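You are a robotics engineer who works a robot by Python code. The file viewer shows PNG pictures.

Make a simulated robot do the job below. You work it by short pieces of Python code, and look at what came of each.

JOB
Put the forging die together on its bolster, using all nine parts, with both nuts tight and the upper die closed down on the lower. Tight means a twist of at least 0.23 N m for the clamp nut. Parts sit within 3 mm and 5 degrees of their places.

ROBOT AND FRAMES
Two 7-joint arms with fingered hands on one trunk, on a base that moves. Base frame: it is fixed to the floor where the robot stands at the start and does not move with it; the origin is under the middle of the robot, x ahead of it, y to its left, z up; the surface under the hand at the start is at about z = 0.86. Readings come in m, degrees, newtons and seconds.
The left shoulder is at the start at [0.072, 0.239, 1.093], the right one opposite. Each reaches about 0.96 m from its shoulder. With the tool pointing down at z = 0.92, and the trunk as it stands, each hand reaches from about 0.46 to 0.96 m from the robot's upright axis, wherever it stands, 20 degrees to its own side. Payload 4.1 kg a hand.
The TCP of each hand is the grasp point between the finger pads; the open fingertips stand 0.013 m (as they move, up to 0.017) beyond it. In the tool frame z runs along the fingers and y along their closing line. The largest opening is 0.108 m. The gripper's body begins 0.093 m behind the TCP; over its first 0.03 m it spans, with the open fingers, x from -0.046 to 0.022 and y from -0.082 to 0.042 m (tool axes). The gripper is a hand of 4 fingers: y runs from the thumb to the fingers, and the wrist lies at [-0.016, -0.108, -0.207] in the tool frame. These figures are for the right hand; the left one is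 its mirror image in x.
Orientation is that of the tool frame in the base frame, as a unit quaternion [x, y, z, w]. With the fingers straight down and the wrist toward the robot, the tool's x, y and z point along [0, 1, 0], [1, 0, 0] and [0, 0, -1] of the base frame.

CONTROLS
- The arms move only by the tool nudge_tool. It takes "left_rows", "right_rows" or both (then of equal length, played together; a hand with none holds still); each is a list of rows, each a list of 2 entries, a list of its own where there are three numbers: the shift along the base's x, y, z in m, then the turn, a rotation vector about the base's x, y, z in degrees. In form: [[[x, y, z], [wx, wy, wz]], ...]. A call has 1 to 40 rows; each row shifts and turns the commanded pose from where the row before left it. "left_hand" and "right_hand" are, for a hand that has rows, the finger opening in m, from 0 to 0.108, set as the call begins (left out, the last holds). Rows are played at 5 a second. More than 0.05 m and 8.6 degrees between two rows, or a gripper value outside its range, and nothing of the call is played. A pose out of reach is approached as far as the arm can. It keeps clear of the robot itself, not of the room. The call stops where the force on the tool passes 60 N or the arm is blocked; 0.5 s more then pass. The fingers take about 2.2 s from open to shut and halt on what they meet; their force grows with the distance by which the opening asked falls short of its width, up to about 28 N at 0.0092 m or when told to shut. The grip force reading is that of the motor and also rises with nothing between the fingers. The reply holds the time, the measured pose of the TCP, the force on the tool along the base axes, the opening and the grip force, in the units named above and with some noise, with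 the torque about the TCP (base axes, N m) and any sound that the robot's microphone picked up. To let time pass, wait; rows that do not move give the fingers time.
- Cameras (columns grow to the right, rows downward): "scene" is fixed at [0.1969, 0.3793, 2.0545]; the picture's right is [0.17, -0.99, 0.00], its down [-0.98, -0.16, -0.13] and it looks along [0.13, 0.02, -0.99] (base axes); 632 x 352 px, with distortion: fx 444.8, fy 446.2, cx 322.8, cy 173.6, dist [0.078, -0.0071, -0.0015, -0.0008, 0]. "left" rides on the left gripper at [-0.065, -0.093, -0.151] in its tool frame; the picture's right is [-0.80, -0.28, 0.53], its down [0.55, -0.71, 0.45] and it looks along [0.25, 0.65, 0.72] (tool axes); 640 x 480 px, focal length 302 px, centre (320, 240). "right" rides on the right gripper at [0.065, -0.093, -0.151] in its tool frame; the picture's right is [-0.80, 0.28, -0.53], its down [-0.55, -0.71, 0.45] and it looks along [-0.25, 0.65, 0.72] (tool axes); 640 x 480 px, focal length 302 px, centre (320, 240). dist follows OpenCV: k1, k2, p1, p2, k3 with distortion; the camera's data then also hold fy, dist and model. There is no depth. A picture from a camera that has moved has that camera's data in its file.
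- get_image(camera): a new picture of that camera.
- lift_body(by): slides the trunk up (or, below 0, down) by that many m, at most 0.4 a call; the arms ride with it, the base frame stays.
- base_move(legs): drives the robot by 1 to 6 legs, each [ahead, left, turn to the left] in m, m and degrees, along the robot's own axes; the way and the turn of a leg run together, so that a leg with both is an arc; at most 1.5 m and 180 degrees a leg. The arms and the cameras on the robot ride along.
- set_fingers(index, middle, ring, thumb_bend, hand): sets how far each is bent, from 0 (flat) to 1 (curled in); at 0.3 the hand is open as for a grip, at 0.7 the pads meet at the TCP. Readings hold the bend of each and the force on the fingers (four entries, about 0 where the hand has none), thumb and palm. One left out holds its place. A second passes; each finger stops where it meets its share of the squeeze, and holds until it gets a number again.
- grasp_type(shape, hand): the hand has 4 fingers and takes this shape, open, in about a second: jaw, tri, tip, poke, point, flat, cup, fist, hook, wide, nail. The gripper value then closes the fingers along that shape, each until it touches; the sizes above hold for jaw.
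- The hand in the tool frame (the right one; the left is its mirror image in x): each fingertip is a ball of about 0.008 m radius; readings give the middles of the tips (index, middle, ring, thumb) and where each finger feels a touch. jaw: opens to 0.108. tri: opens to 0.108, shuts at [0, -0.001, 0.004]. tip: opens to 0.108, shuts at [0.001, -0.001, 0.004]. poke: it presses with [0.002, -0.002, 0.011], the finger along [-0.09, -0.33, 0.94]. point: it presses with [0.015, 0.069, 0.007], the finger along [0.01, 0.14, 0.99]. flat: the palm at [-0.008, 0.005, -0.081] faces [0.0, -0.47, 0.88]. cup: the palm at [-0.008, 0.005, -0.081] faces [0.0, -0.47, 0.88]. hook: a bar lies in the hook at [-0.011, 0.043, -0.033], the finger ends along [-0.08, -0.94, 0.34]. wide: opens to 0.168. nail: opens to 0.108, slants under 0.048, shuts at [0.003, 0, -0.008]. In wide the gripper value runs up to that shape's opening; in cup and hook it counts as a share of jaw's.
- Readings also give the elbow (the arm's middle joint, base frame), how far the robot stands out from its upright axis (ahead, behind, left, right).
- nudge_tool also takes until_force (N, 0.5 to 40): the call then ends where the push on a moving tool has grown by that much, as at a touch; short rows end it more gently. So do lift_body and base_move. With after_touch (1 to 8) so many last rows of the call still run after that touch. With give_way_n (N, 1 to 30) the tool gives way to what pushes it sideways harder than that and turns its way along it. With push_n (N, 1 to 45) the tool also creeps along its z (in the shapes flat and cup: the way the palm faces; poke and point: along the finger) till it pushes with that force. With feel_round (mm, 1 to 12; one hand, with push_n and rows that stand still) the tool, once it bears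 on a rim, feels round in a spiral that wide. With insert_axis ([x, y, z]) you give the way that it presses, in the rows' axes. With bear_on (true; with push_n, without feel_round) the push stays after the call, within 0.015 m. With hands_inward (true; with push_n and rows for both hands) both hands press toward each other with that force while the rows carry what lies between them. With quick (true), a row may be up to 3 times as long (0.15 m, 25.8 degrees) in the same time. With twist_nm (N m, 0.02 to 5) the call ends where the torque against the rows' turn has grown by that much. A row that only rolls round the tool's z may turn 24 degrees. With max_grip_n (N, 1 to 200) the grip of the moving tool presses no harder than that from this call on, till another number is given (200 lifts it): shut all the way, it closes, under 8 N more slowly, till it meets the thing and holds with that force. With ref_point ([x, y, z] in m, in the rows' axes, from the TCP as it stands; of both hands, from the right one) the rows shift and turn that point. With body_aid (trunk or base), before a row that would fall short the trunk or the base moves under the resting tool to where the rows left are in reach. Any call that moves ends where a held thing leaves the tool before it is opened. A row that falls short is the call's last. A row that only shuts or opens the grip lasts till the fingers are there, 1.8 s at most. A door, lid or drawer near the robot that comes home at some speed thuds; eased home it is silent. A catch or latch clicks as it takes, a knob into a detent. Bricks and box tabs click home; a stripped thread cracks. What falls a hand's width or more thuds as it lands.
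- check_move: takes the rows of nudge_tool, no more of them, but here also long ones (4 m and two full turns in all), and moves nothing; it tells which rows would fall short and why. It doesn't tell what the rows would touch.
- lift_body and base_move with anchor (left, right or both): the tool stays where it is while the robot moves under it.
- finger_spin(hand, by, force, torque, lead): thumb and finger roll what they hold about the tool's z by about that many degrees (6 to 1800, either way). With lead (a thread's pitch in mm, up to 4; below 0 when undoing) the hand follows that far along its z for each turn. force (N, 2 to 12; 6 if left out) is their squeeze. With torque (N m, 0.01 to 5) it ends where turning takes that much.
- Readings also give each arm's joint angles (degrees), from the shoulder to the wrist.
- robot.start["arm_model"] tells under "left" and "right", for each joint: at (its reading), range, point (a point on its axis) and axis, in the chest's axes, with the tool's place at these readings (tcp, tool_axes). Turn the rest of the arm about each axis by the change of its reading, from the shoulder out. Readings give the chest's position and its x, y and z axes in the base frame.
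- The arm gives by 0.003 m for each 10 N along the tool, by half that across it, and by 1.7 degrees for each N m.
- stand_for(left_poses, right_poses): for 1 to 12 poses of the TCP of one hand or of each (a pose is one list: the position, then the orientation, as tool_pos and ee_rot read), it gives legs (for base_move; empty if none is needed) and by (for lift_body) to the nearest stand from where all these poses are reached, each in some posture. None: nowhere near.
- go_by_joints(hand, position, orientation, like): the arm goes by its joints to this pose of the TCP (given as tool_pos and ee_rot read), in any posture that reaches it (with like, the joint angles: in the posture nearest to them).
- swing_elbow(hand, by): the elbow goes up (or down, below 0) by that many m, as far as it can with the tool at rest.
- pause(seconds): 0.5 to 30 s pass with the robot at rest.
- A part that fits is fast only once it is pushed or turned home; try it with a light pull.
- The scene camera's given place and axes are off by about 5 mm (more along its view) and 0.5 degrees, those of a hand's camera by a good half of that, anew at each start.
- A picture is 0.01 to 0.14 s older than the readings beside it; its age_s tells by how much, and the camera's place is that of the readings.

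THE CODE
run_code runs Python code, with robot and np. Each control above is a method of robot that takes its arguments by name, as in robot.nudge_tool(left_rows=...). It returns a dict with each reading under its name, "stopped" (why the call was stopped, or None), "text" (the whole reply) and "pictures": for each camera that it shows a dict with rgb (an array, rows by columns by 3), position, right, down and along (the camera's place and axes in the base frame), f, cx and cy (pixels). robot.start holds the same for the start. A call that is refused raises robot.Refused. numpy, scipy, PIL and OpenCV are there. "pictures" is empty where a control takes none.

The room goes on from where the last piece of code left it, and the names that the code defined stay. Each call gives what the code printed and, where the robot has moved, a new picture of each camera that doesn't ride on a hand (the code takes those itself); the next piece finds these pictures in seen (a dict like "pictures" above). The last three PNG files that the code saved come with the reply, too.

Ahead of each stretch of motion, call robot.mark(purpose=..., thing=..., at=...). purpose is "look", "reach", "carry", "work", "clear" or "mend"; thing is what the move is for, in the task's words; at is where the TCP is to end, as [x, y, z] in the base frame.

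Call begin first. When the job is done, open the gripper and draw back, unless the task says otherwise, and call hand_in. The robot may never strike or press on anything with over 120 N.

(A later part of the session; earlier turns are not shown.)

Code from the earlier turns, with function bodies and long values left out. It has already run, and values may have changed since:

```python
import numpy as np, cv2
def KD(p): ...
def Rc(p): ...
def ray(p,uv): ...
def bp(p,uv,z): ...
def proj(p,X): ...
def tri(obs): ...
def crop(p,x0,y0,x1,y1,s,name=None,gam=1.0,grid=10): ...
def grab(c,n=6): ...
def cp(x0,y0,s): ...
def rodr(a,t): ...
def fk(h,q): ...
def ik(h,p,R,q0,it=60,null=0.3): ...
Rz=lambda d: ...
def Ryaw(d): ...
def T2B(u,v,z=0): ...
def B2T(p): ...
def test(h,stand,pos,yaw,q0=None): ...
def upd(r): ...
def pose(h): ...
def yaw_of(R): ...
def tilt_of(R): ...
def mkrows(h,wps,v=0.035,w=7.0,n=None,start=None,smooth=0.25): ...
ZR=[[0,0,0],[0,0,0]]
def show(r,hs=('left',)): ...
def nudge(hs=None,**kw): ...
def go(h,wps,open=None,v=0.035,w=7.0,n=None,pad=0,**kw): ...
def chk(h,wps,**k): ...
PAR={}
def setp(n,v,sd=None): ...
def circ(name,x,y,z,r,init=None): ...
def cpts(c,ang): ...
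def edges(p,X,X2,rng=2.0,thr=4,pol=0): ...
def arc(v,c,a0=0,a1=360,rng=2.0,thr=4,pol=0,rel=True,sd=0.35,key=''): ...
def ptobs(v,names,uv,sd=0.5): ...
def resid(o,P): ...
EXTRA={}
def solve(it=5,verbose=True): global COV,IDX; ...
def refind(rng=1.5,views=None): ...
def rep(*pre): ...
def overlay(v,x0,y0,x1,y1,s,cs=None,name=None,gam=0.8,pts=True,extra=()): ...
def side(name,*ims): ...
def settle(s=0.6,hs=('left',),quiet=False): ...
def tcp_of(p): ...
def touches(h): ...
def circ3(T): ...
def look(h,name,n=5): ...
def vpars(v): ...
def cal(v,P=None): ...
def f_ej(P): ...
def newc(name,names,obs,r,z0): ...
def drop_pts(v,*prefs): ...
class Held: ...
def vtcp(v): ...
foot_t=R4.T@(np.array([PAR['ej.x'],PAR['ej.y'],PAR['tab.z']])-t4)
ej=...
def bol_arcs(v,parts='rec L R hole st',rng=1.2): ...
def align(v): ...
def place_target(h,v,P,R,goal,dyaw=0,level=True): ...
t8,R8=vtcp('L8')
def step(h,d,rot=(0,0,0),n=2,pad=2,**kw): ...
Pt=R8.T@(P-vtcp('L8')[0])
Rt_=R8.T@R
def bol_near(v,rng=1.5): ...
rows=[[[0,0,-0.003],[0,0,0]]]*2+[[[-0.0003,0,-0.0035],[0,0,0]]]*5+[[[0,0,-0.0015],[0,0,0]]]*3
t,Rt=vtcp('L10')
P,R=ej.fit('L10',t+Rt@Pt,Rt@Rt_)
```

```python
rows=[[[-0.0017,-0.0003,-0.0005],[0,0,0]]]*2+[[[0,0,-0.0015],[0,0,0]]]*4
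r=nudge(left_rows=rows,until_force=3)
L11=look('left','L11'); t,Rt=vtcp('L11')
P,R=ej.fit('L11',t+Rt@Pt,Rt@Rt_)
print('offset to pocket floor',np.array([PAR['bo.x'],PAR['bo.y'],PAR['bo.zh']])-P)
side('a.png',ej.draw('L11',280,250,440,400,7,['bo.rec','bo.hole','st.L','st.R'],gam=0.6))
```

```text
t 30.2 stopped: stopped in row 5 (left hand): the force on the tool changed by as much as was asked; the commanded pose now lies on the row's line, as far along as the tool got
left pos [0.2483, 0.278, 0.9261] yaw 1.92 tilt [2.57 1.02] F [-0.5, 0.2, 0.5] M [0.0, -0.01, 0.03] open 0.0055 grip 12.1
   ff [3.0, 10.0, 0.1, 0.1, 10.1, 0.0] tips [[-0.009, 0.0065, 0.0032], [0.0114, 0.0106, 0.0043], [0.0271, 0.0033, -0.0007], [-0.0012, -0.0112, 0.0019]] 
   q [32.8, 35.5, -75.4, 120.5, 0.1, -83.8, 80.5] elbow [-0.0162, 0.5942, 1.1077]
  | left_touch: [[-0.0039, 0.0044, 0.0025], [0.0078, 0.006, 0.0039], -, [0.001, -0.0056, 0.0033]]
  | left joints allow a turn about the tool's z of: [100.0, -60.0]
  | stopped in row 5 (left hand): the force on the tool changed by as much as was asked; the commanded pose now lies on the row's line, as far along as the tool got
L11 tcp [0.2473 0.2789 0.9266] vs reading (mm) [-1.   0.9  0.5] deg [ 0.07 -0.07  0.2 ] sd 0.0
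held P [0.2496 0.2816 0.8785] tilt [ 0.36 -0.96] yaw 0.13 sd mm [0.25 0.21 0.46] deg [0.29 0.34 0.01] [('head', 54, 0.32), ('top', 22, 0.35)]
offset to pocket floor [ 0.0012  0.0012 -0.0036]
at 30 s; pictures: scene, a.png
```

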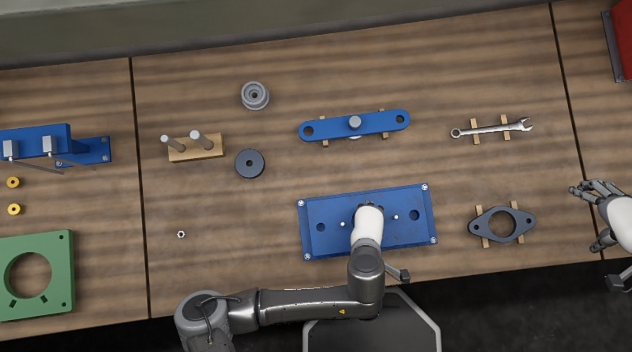

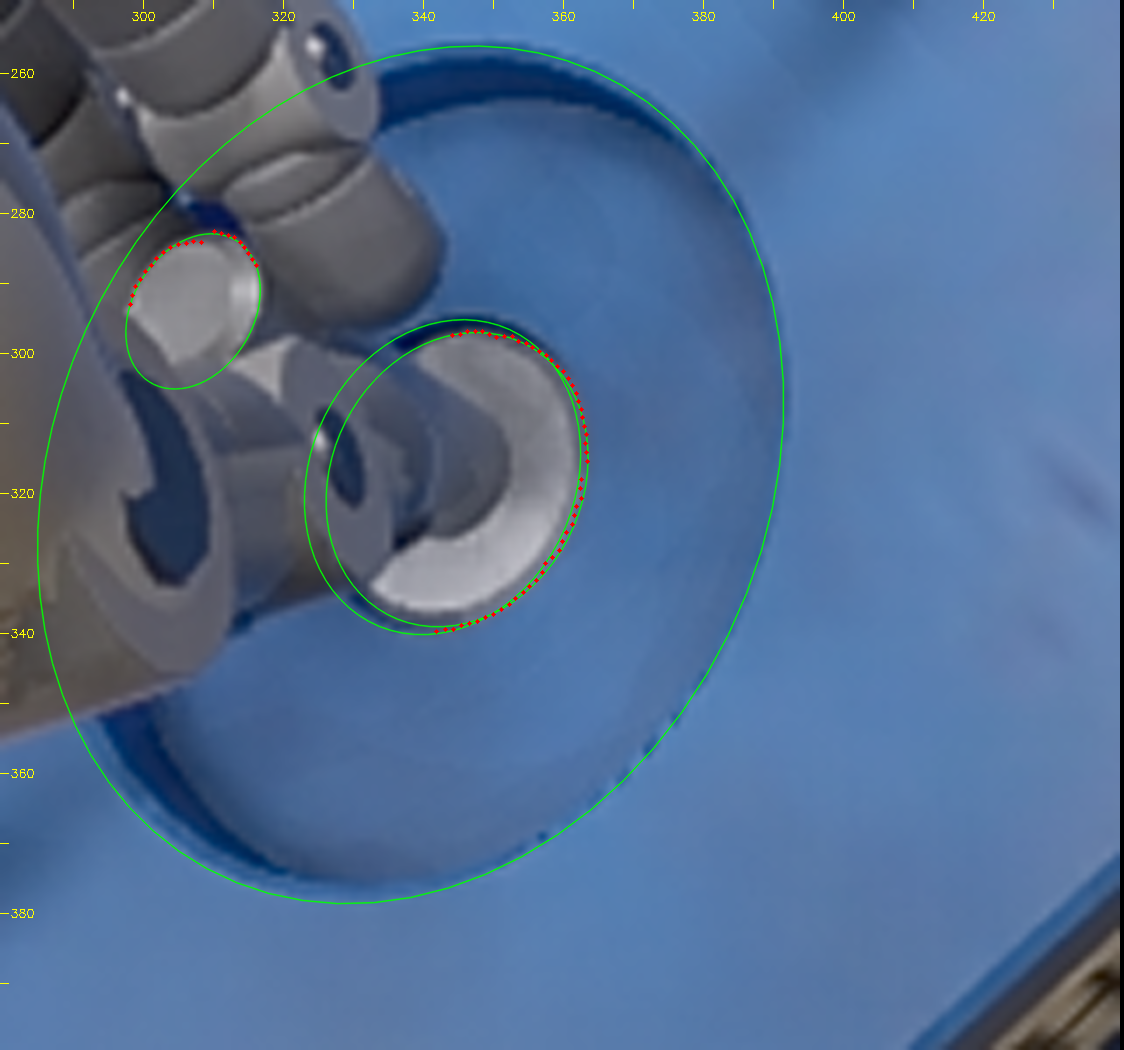

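```python
circ('pad.foot','pad.x','pad.y','tab.z','pad.ro',(0,0,0,0.038))
arc('L6','pad.top',-140,30,1.5); arc('L6','pad.foot',-60,30,2,pol=1); drop_pts('L6','pad'); solve(3,verbose=2); rep('pad','tab')
p0,R0_=pose('left')
robot.mark(purpose='clear',thing='ejector pin',at=(p0+[0,0,0.06]).round(3).tolist())
r=nudge(left_rows=[ZR]*2,left_hand=0.03)
pad=np.array([PAR['pad.x'],PAR['pad.y'],0.881])
robot.mark(purpose='reach',thing='pad',at=pad.round(3).tolist())
r=go('left',[(p0+[0,0,0.07],Ryaw(2)),(np.array([0.32,0.52,1.01]),Ryaw(5)),(pad+[0,0,0.06],Ryaw(7))],open=0.104,pad=1)
r=upd(robot.grasp_type(shape='tri',hand='left')); show(r)
L12=look('left','L12'); S4=look('scene','S4',8)
overlay('L12',160,150,560,480,3,name='a.png'); overlay('S4',290,170,450,270,7,name='b.png',cs=[])
```

```text
L6/pad.top:0.70(57) L6/pad.foot:0.15(29)
pad.x=0.3496(1.1)  pad.y=0.6111(1.0)  pad.z=0.8860(2.4)  pad.r=0.0377(0.3)  pad.rh=0.0086(0.3)  pad.ro=0.0387(0.7)
tab.z=0.8656(2.5)
t 31.7 stopped: None
left pos [0.2483, 0.278, 0.9261] yaw 1.92 tilt [2.57 1.02] F [-0.3, -0.9, 0.8] M [0.03, 0.02, 0.04] open 0.0288 grip 0.1
   ff [0.0, 0.0, 0.0, 0.0, 0.0, 0.0] tips [[-0.0099, 0.0216, 0.0038], [0.0105, 0.0229, 0.004], [0.0274, 0.0231, 0.0002], [0.0001, -0.0229, 0.0033]] 
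   q [32.8, 35.5, -75.4, 120.5, 0.1, -83.8, 80.5] elbow [-0.0162, 0.5942, 1.1077]
  | left joints allow a turn about the tool's z of: [100.0, -60.0]
t 35.3 stopped: None
left pos [0.3491, 0.6124, 0.9396] yaw 7.13 tilt [-0.3  -0.34] F [0.4, -0.5, -1.0] M [0.0, 0.04, 0.06] open 0.1046 grip 0.1
   ff [0.0, 0.0, 0.1, 0.0, 0.1, 0.0] tips [[-0.0089, 0.0596, 0.0036], [0.0101, 0.0596, 0.0037], [0.0281, 0.0602, 0.0003], [0.007, -0.0594, 0.0015]] 
   q [32.4, 62.5, -56.4, 100.0, 32.8, -46.9, 56.1] elbow [-0.0806, 0.7172, 1.2277]
  | left joints allow a turn about the tool's z of: [30.0, -140.0]
t 36.2 stopped: None
left pos [0.349, 0.6122, 0.9399] yaw 7.13 tilt [-0.24 -0.1 ] F [-0.5, -0.1, 0.1] M [-0.02, -0.01, 0.01] open 0.1044 grip 0.1
   ff [0.0, 0.0, 0.0, 0.0, 0.0, 0.0] tips [[-0.0092, 0.0606, 0.004], [0.0091, 0.0607, 0.0036], [0.028, -0.0079, -0.0565], [0.008, -0.0612, 0.002]] 
   q [32.4, 62.4, -56.4, 100.1, 32.6, -47.0, 56.2] elbow [-0.0806, 0.7172, 1.2277]
L12 tcp [0.3477 0.6118 0.9408] vs reading (mm) [-1.3 -0.4  0.9] deg [ 0.01 -0.13  0.  ] sd 0.0
at 36 s; pictures: scene, a.png, b.png
```

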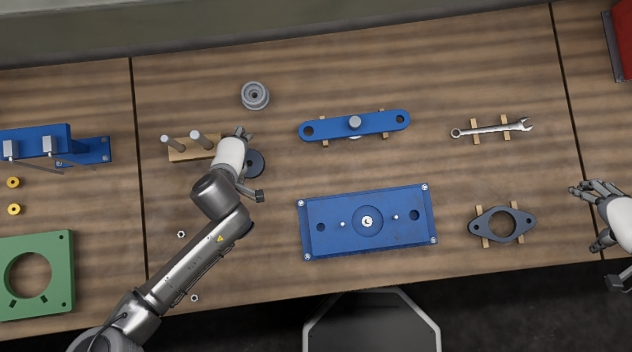

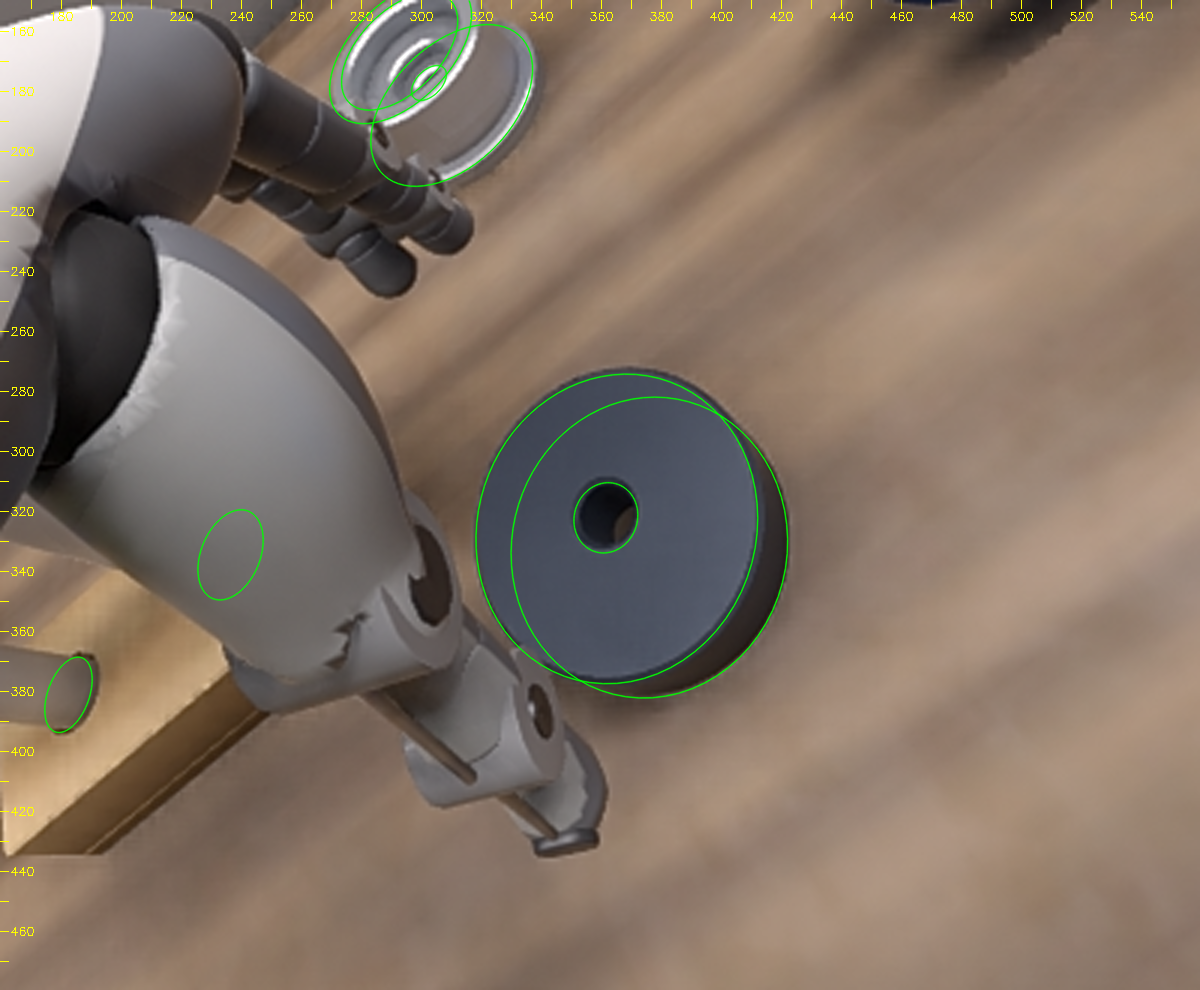

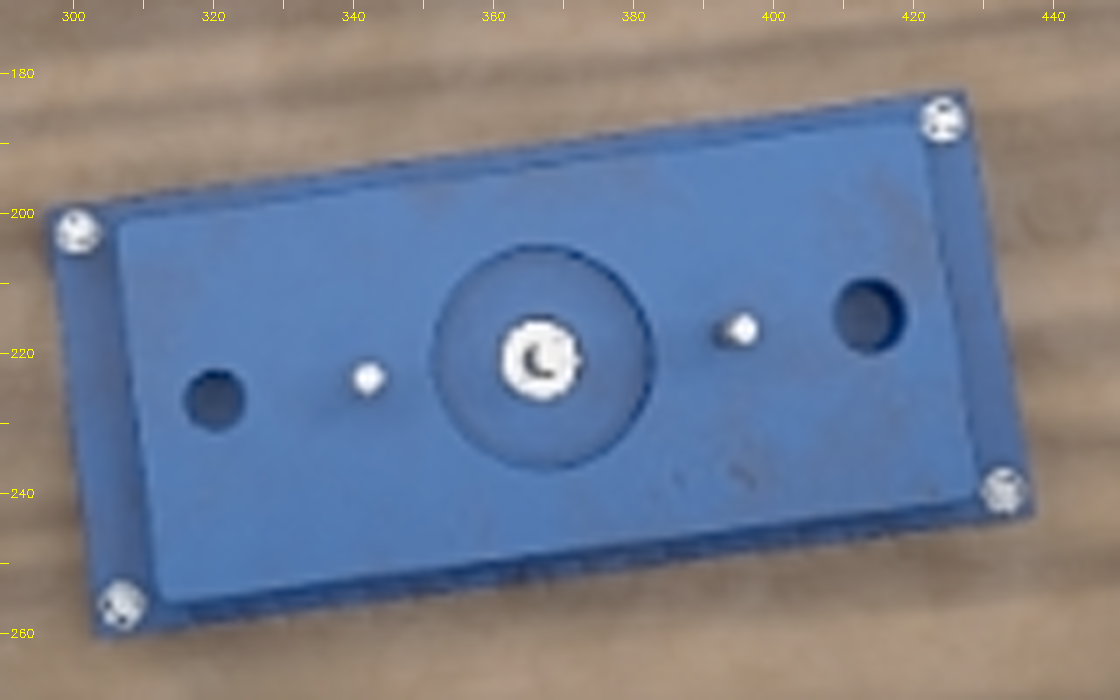

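```python
circ('pad.rim','pad.x','pad.y','pad.zc','pad.ro',(0,0,PAR['pad.z']-0.001,0))
circ('pad.hi','pad.x','pad.y','pad.zc','pad.ri',(0,0,0,0.0076))
circ('pad.hf','pad.x','pad.y','pad.zf','pad.ri',(0,0,PAR['tab.z']+0.0005,0))
arc('L12','pad.top',-60,60,2.5,pol=-1); arc('L12','pad.rim',100,260,2.5,pol=1); arc('L12','pad.foot',-60,70,2,pol=1); arc('L12','pad.hi',0,360,2,pol=1)
EXTRA['padc']=(lambda P:np.array([P['pad.z']-P['pad.zc']-0.001,P['pad.ro']-P['pad.r']-0.001,P['pad.zf']-P['tab.z']-0.0007])/0.0004,['pad.z','pad.zc','pad.ro','pad.r','pad.zf','tab.z'])
solve(3,verbose=False); refind(1.2,['L12','L6']); arc('L12','pad.hf',140,220,2,pol=-1); solve(3,verbose=5); rep('pad','tab','L12','bo.z','alpha')
side('a.png',overlay('L12',310,262,430,392,8,['pad.top','pad.rim','pad.foot','pad.hi','pad.hf'],gam=0.6),crop(L12,340,300,385,345,12,None,0.5))
overlay('L12',255,135,350,220,10,['die.top','die.fl','die.in','die.hole'],name='b.png')
```

```text
L12/pad.top:0.13(70) L12/pad.rim:0.21(70) L12/pad.foot:0.18(70) L12/pad.hi:0.59(52) L12/pad.hf:0.17(11)
pad.x=0.3496(0.8)  pad.y=0.6105(0.8)  pad.z=0.8886(2.3)  pad.r=0.0371(0.2)  pad.rh=0.0086(0.3)  pad.ro=0.0385(0.2)  pad.zc=0.8871(2.2)  pad.ri=0.0076(0.1)  pad.zf=0.8666(2.3)
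tab.z=0.8664(2.2)
L12.t0=-0.0002(0.3)  L12.r0=-0.0003(1.0)  L12.t1=0.0001(0.3)  L12.r1=-0.0002(1.0)  L12.t2=-0.0001(0.4)  L12.r2=0.0001(1.0)
bo.z=0.9067(2.1)  bo.zr=0.8949(2.1)  bo.zc=0.9055(2.1)  bo.zh=0.8752(2.2)
alpha=0.6260(126.3)
at 36 s; pictures: a.png, b.png
```

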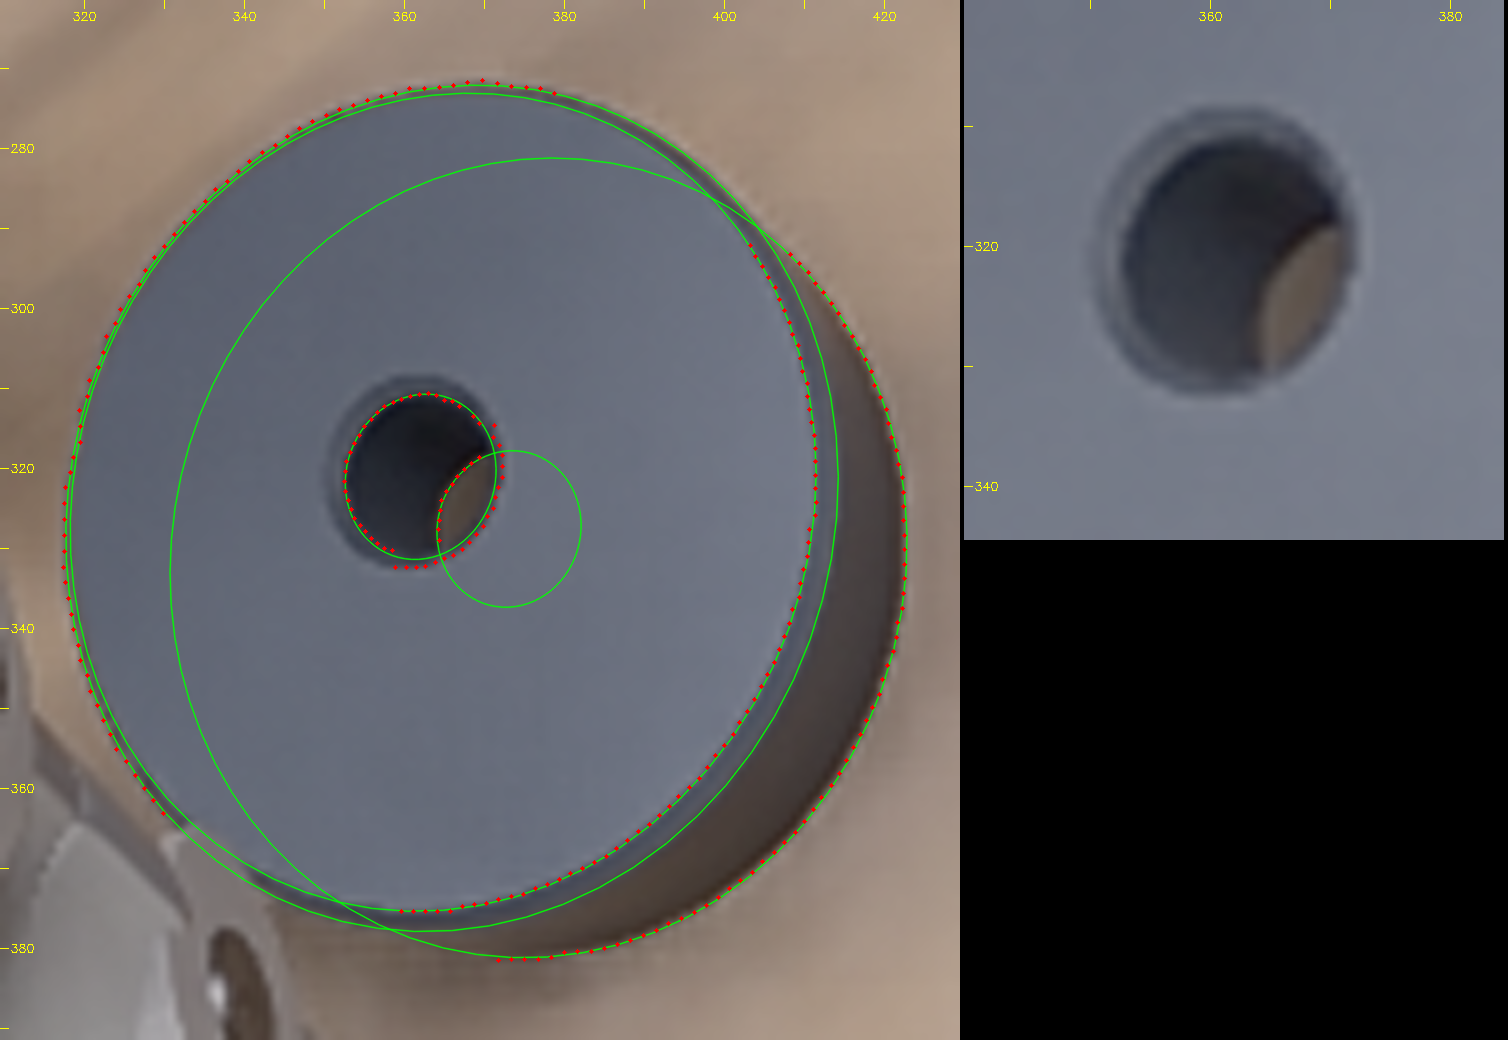

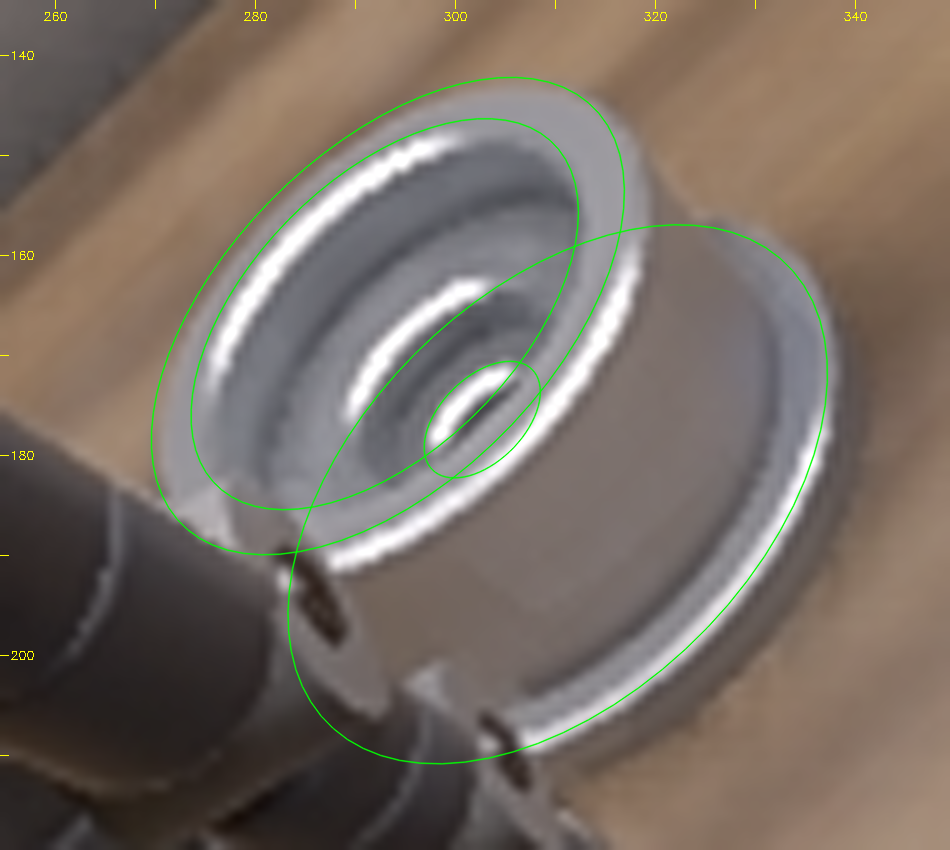

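```python
def here(h):
    p=dict(robot.get_image(camera=h)['pictures'][h]); p['cam']=h; t,R=tcp_of(p); rd,Rr=pose(h); al=PAR['alpha']
    return t+al*(rd-t),R
def goto(h,wps,**kw):
    """waypoints in the fit's frame"""
    t,R=here(h); rows=mkrows(h,wps,kw.pop('v',0.035),kw.pop('w',7.0),kw.pop('n',None),start=(t,R))+[ZR]*kw.pop('pad',1)
    if 'open' in kw: kw[h+'_hand']=kw.pop('open')
    kw[h+'_rows']=rows; r=nudge(**kw); t,R=here(h); print('   miss mm',((t-wps[-1][0])*1000).round(1)); return r
R=Ryaw(7); tgt=np.array([PAR['pad.x'],PAR['pad.y'],PAR['pad.z']-0.004])-R@[0.002,0,0]
r=goto('left',[(tgt,R)],v=0.015,open=0.096)
L13=look('left','L13')
arc('L13','pad.top',-20,60,2.5,pol=-1); arc('L13','pad.rim',100,200,2.5,pol=1); arc('L13','pad.foot',-20,70,2.5,pol=1); arc('L13','pad.hi',90,270,2.5,pol=1)
solve(3,verbose=False); refind(1.2,['L13']); solve(2,verbose=4); rep('pad','tab','L13','bo.z','alpha')
t,Rt=vtcp('L13'); print('pad top in tool',Rt.T@(np.array([PAR['pad.x'],PAR['pad.y'],PAR['pad.z']])-t))
overlay('L13',240,200,440,440,5,['pad.top','pad.rim','pad.foot','pad.hi'],name='a.png',gam=0.6)
```

```text
t 37.8 stopped: None
left pos [0.3493, 0.6114, 0.8848] yaw 7.06 tilt [0.07 0.25] F [0.8, -0.4, 0.6] M [0.05, 0.01, -0.01] open 0.0963 grip 0.1
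   ff [0.0, 0.1, 0.0, 0.0, 0.1, 0.1] tips [[-0.0089, 0.0549, 0.0038], [0.0094, 0.056, 0.0034], [0.0263, -0.0078, -0.0594], [0.0066, -0.0559, 0.0027]] 
   q [30.1, 57.3, -58.1, 92.7, 27.1, -42.2, 56.9] elbow [-0.0723, 0.7028, 1.1956]
  | left joints allow a turn about the tool's z of: [30.0, -150.0]
   miss mm [-0.8  2.8 -0. ]
L13 tcp [0.3486 0.6111 0.8841] vs reading (mm) [-0.7 -0.3 -0.7] deg [ 0.2  -0.09  0.03] sd 0.0
L13/pad.top:0.11(70) L13/pad.rim:0.23(51) L13/pad.foot:0.10(70) L13/pad.hi:0.14(31)
pad.x=0.3496(0.7)  pad.y=0.6107(0.8)  pad.z=0.8885(2.2)  pad.r=0.0371(0.2)  pad.rh=0.0086(0.3)  pad.ro=0.0386(0.2)  pad.zc=0.8870(2.2)  pad.ri=0.0075(0.1)  pad.zf=0.8666(2.2)
tab.z=0.8664(2.2)
L13.t0=0.0001(0.3)  L13.r0=0.0000(1.0)  L13.t1=-0.0001(0.3)  L13.r1=0.0002(1.0)  L13.t2=0.0001(0.3)  L13.r2=-0.0000(1.0)
bo.z=0.9067(2.1)  bo.zr=0.8949(2.1)  bo.zc=0.9055(2.1)  bo.zh=0.8752(2.2)
alpha=0.6187(123.3)
pad top in tool [-0.0005  0.0005 -0.004 ]
at 38 s; pictures: scene, a.png
```

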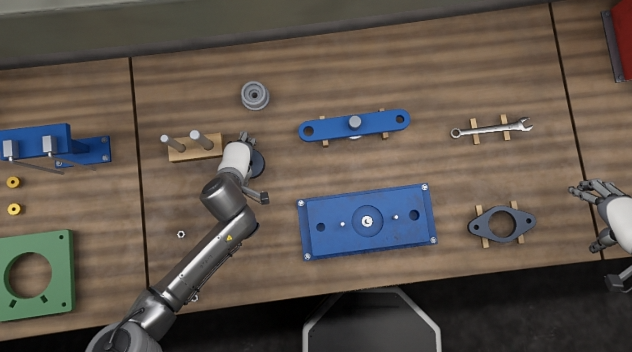

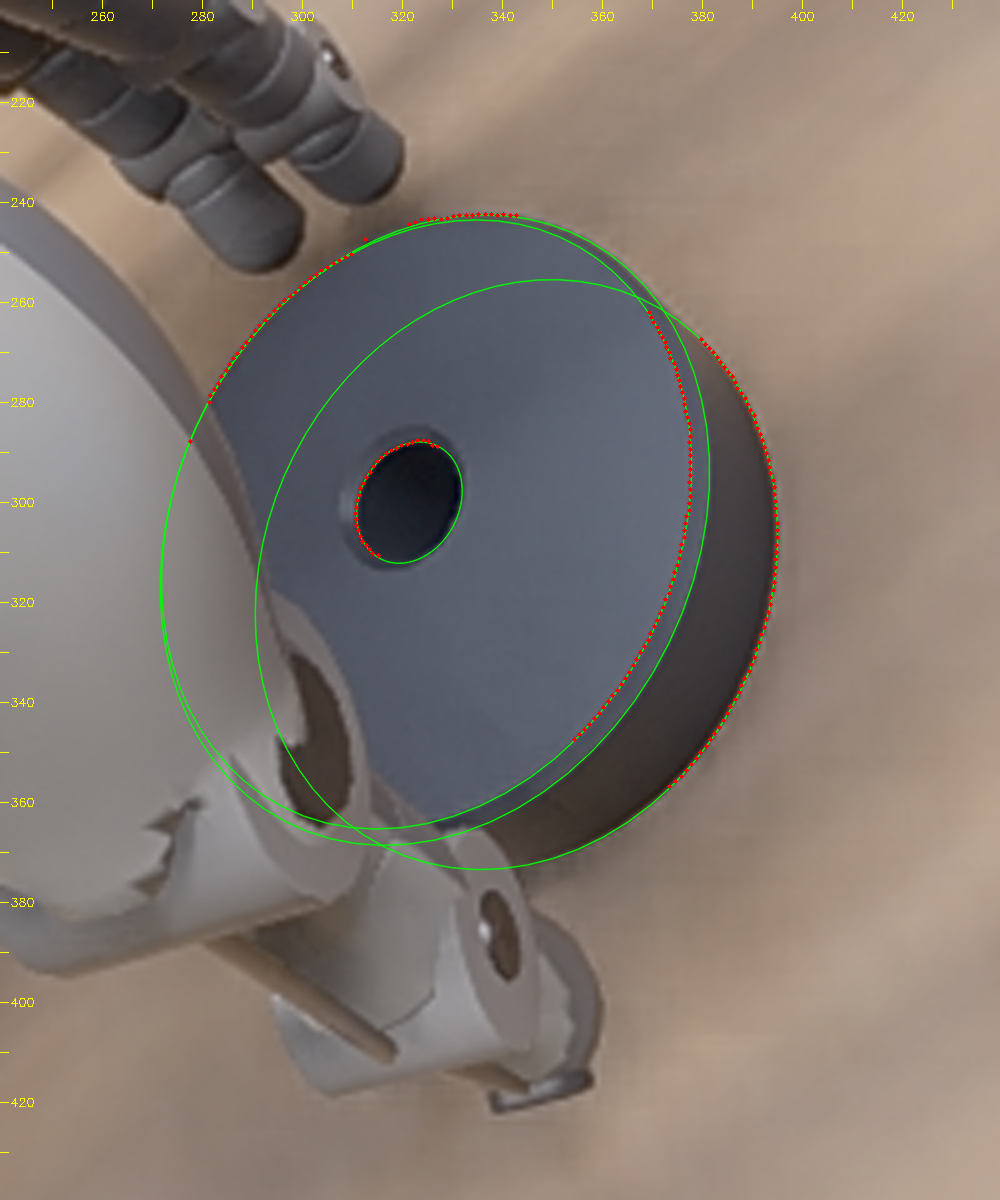

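```python
d=Ryaw(7)@[-0.0024,0.0005,0.0005]
r=nudge(left_rows=[[d.tolist(),[0,0,0]]]+[ZR]*5,left_hand=0.0,max_grip_n=24)
T=touches('left'); print(circ3(T) if len(T)>2 else T)
L14=look('left','L14')
overlay('L14',240,200,440,440,4,['pad.top','pad.rim','pad.foot','pad.hi'],name='a.png',gam=0.6)
t,Rt=vtcp('L14'); print('pad top in tool',Rt.T@(np.array([PAR['pad.x'],PAR['pad.y'],PAR['pad.z']])-t))
```

```text
t 39.4 stopped: None
left pos [0.3513, 0.6099, 0.8838] yaw 7.06 tilt [0.07 0.25] F [-0.6, 1.4, 0.1] M [0.02, -0.02, 0.01] open 0.0685 grip 24.1
   ff [10.9, 9.3, 0.0, 0.0, 20.6, 0.0] tips [[-0.0109, 0.0409, 0.0048], [0.0091, 0.0414, 0.0043], [0.0276, -0.0065, -0.0626], [0.0048, -0.044, 0.003]] 
   q [30.2, 57.0, -58.1, 92.5, 26.9, -42.5, 56.9] elbow [-0.0746, 0.6991, 1.1957]
  | left_touch: [[-0.0091, 0.0353, 0.0037], [0.0083, 0.0376, 0.0047], -, [0.0044, -0.0388, 0.0032]]
  | left joints allow a turn about the tool's z of: [30.0, -150.0]
(array([ 0.0045, -0.0005]), np.float64(0.038295305594224276))
L14 tcp [0.3491 0.6105 0.8837] vs reading (mm) [-2.2  0.6 -0.1] deg [ 0.22 -0.02 -0.07] sd 0.0
pad top in tool [ 0.0007 -0.0008 -0.0047]
at 39 s; pictures: scene, a.png
```

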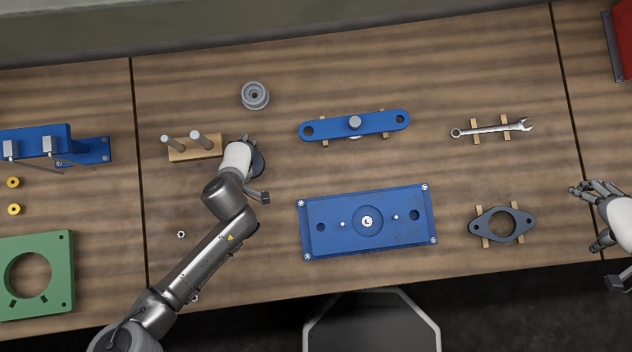

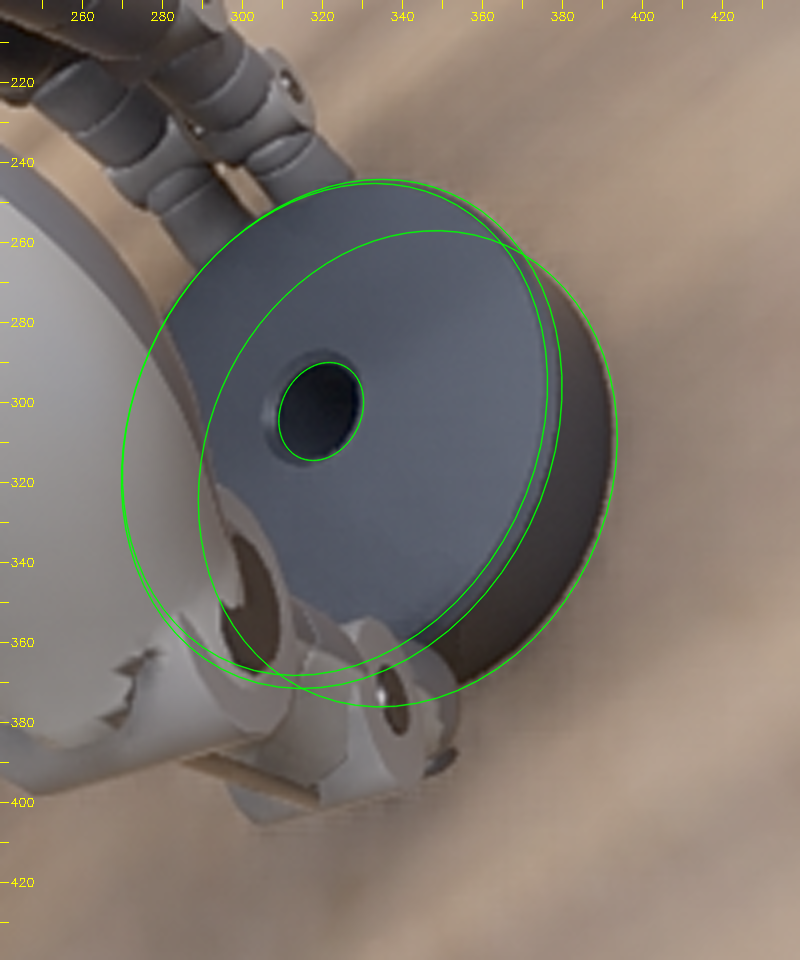

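```python
padT=Rt.T@(np.array([PAR['pad.x'],PAR['pad.y'],PAR['pad.z']])-t); padR=Rt.T
B=np.array([PAR['bo.x'],PAR['bo.y'],0])
robot.mark(purpose='carry',thing='pad',at=[0.250,0.283,0.918])
r=goto('left',[(t+[0,0,0.05],Ryaw(7)),(np.array([0.30,0.47,1.0]),Ryaw(7)),(B+[0.008,0.035,0.995],Ryaw(7))],v=0.03,pad=2)
L15=look('left','L15')
hp=PAR['pad.z']
padH=Held([('top',(0,0,0),PAR['pad.r'],-20,60,-1),('rim',(0,0,PAR['pad.zc']-hp),PAR['pad.ro'],75,125,0),('foot',(0,0,PAR['tab.z']-hp),PAR['pad.ro'],-15,70,0),('hi',(0,0,PAR['pad.zc']-hp),PAR['pad.ri'],90,270,1)])
t,Rt=vtcp('L15'); P,R=padH.fit('L15',t+Rt@padT,Rt@padR,sd_p=(0.003,0.003,0.002)); print(Rt.T@(P-t),padT)
side('a.png',padH.draw('L15',240,180,560,440,4,['bo.rec','bo.hole','st.L','st.R','bo.pR'],gam=0.6))
```

```text
t 43.5 stopped: None
left pos [0.2584, 0.3155, 0.9966] yaw 7.13 tilt [-0.15 -0.17] F [-0.3, 0.5, -9.2] M [-0.01, -0.02, -0.02] open 0.066 grip 23.9
   ff [13.4, 10.5, 0.0, 0.0, 23.3, 0.0] tips [[-0.0109, 0.0409, 0.0048], [0.0091, 0.0414, 0.0043], [0.0272, -0.0044, -0.0714], [0.0048, -0.044, 0.003]] 
   q [35.8, 39.4, -66.5, 128.9, 11.5, -92.7, 79.6] elbow [-0.0039, 0.6157, 1.1372]
  | left_touch: [[-0.0091, 0.0345, 0.0041], [0.008, 0.0366, 0.0044], -, [0.0044, -0.0398, 0.003]]
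  | left joints allow a turn about the tool's z of: [270.0, -30.0]
   miss mm [-0.4 -2.5  1.3]
L15 tcp [0.2573 0.3143 0.9957] vs reading (mm) [-1.1 -1.2 -0.9] deg [ 0.08 -0.03 -0.09] sd 0.0
held P [0.2574 0.3156 0.9995] tilt [0.18 0.14] yaw 0.06 sd mm [0.16 0.1  0.3 ] deg [0.24 0.3  0.01] [('top', 70, 0.12), ('rim', 44, 0.28), ('foot', 70, 0.13), ('hi', 31, 0.16)]
[ 0.0006 -0.0005 -0.0032] [ 0.0007 -0.0008 -0.0047]
at 43 s; pictures: scene, a.png
```

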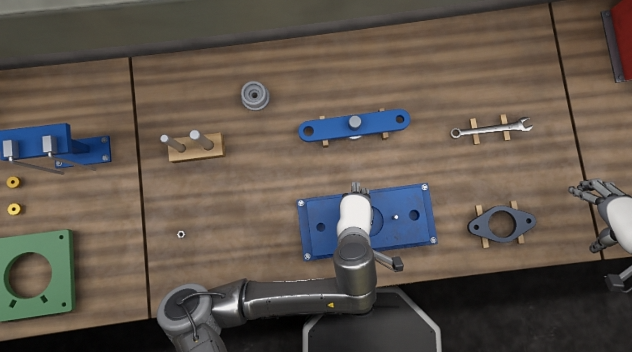

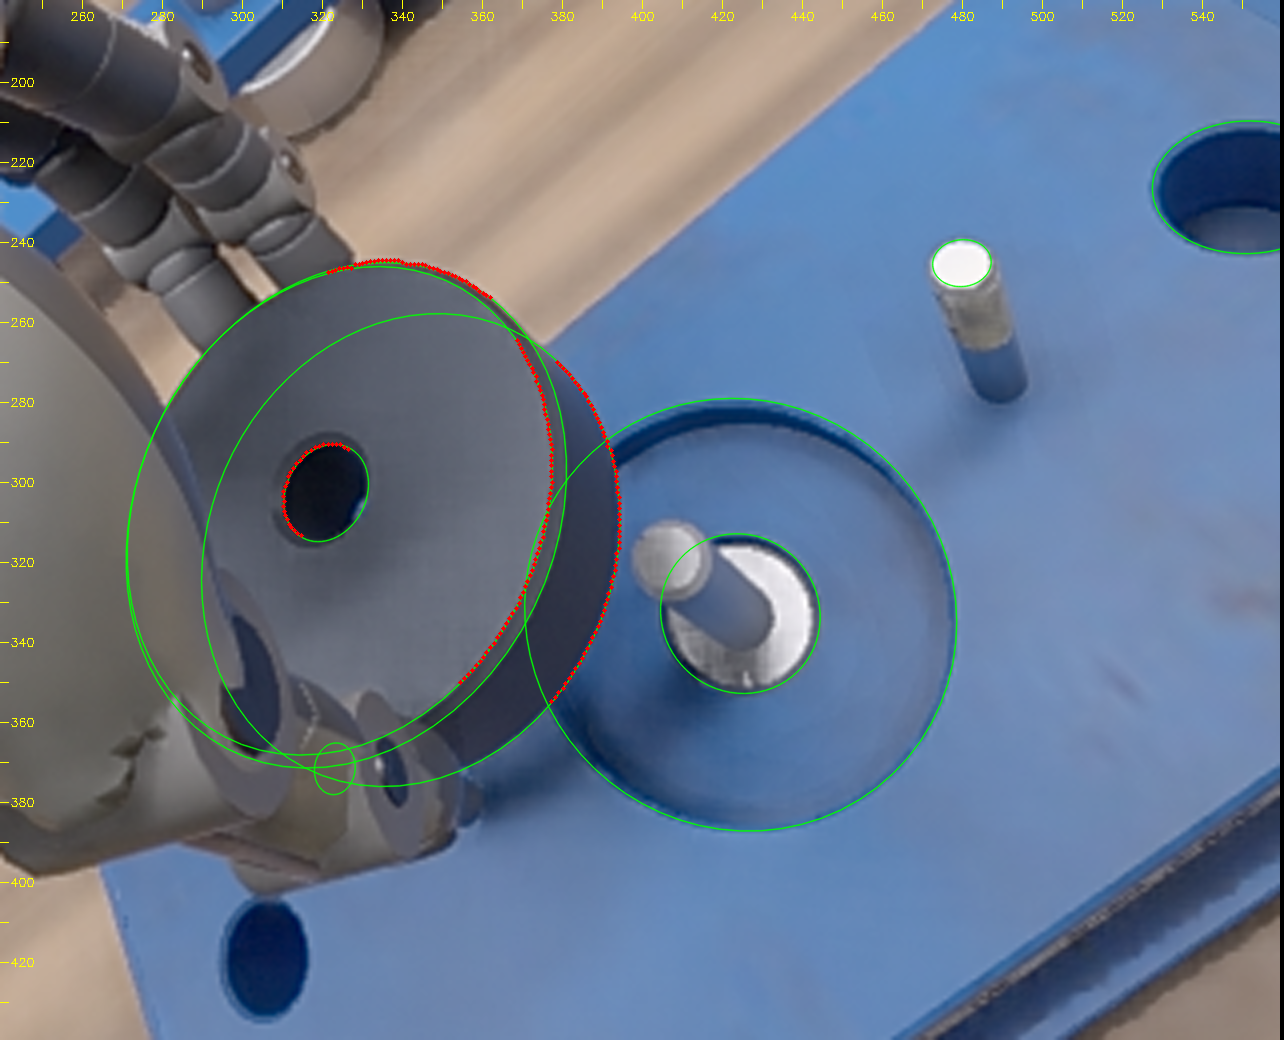

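```python
bol_arcs('L15','L R'); arc('L15','st.R',0,360,1.5,pol=-1); arc('L15','bo.rec',-70,70,1.2,3,pol=1); arc('L15','bo.reci',90,150,1.2,pol=1); arc('L15','bo.recf',100,150,1.5,pol=-1); arc('L15','bo.hole',-120,120,1.0,pol=1)
circ('e2.top','e2.x','e2.y','e2.zt','ej.rs',(PAR['bo.x'],PAR['bo.y'],0.938,0)); circ('e2.head','e2.x','e2.y','e2.zh','e2.rh',(0,0,0.894,0.0136))
EXTRA['e2']=(lambda P:np.array([(P['e2.zt']-P['e2.zh']-(P['ej.zt']-P['ej.zh']-0.001))/0.0007,(P['e2.x']-P['bo.x'])/0.0007,(P['e2.y']-P['bo.y'])/0.0007]),['e2.zt','e2.zh','ej.zt','ej.zh','e2.x','e2.y','bo.x','bo.y'])
arc('L15','e2.top',0,360,2.0); arc('L15','e2.head',-120,120,1.5,pol=-1)
solve(3,verbose=False); refind(1.2,['L15']); solve(2,verbose=11); rep('e2','bo.x','bo.y','bo.z','alpha')
t,Rt=vtcp('L15'); P,R=padH.fit('L15',t+Rt@padT,Rt@padR,sd_p=(0.003,0.003,0.002)); padT=Rt.T@(P-t);padR=Rt.T@R
side('b.png',overlay('L15',385,295,455,365,10,['e2.top','e2.head','bo.hole']))
TH_PAD=0.0235
goal=np.array([PAR['e2.x'],PAR['e2.y'],PAR['e2.zt']+0.001+TH_PAD+0.004])
tt=goal-(P-t)
r=goto('left',[(tt+[0,0,0.02],Rt),(tt,Rt)],v=0.015,pad=2)
L16=look('left','L16')
def bol_side(v,rng=1.5,left=True):
    bol_arcs(v,'R'+(' L' if left else ''),rng); arc(v,'st.R',0,360,rng,pol=-1)
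bol_side('L16'); arc('L16','bo.rec',-50,60,1.5,3,pol=1)
solve(3,verbose=False); refind(1.2,['L16']); solve(2,verbose=6)
t,Rt=vtcp('L16'); P,R=padH.fit('L16',t+Rt@padT,Rt@padR,sd_p=(0.003,0.003,0.0005))
print('offset',np.array([PAR['e2.x'],PAR['e2.y'],PAR['e2.zt']+0.001+TH_PAD])-P)
side('a.png',padH.draw('L16',210,170,530,460,4,['bo.rec','e2.top','st.L','st.R','bo.pR','bo.pL'],gam=0.6))
```

```text
L15/bo.pLi:0.16(27) L15/bo.pL:0.20(16) L15/bo.pRi:0.14(36) L15/bo.pR:0.32(21) L15/st.R:0.13(30) L15/bo.rec:0.15(70) L15/bo.reci:0.21(39) L15/bo.recf:0.14(32) L15/bo.hole:0.28(62) L15/e2.top:0.26(43) L15/e2.head:0.15(53)
e2.x=0.2495(0.9)  e2.y=0.2821(0.8)  e2.zt=0.9386(2.5)  e2.zh=0.8950(2.7)  e2.rh=0.0136(0.1)
bo.x=0.2501(0.8)
bo.y=0.2823(0.8)
bo.z=0.9070(2.1)  bo.zr=0.8952(2.1)  bo.zc=0.9058(2.1)  bo.zh=0.8754(2.1)
alpha=0.5992(117.2)
held P [0.2575 0.3153 0.9996] tilt [0.16 0.13] yaw 0.08 sd mm [0.16 0.1  0.3 ] deg [0.24 0.3  0.01] [('top', 70, 0.13), ('rim', 44, 0.28), ('foot', 70, 0.14), ('hi', 31, 0.16)]
t 45.4 stopped: None
left pos [0.2512, 0.2819, 0.9621] yaw 7.13 tilt [-0.15 -0.17] F [-0.9, -0.1, -8.1] M [0.0, -0.01, 0.0] open 0.066 grip 23.8
   ff [13.4, 10.5, 0.0, 0.0, 23.3, 0.1] tips [[-0.0109, 0.0409, 0.0048], [0.0091, 0.0414, 0.0043], [0.0272, -0.0044, -0.0714], [0.0048, -0.044, 0.003]] 
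   q [34.8, 34.5, -71.1, 124.5, 6.6, -92.2, 81.9] elbow [-0.0035, 0.5889, 1.118]
  | left_touch: [[-0.0085, 0.0348, 0.0035], [0.0072, 0.0365, 0.004], -, [0.0035, -0.0392, 0.0026]]
  | left joints allow a turn about the tool's z of: [90.0, -30.0]
   miss mm [ 0.9 -0.2 -2. ]
L16 tcp [0.2509 0.281  0.9612] vs reading (mm) [-0.3 -0.9 -0.9] deg [ 0.19 -0.05  0.01] sd 0.0
L16/bo.pLi:0.11(28) L16/bo.pL:0.17(17) L16/bo.pRi:0.10(41) L16/bo.pR:0.39(24) L16/st.R:0.12(34) L16/bo.rec:0.44(59)
held P [0.2501 0.2811 0.9656] tilt [0.04 0.11] yaw 0.12 sd mm [0.14 0.09 0.26] deg [0.24 0.29 0.01] [('top', 70, 0.12), ('rim', 43, 0.23), ('foot', 68, 0.22), ('hi', 31, 0.15)]
offset [-0.0007  0.0012 -0.0028]
at 45 s; pictures: scene, b.png, a.png
```

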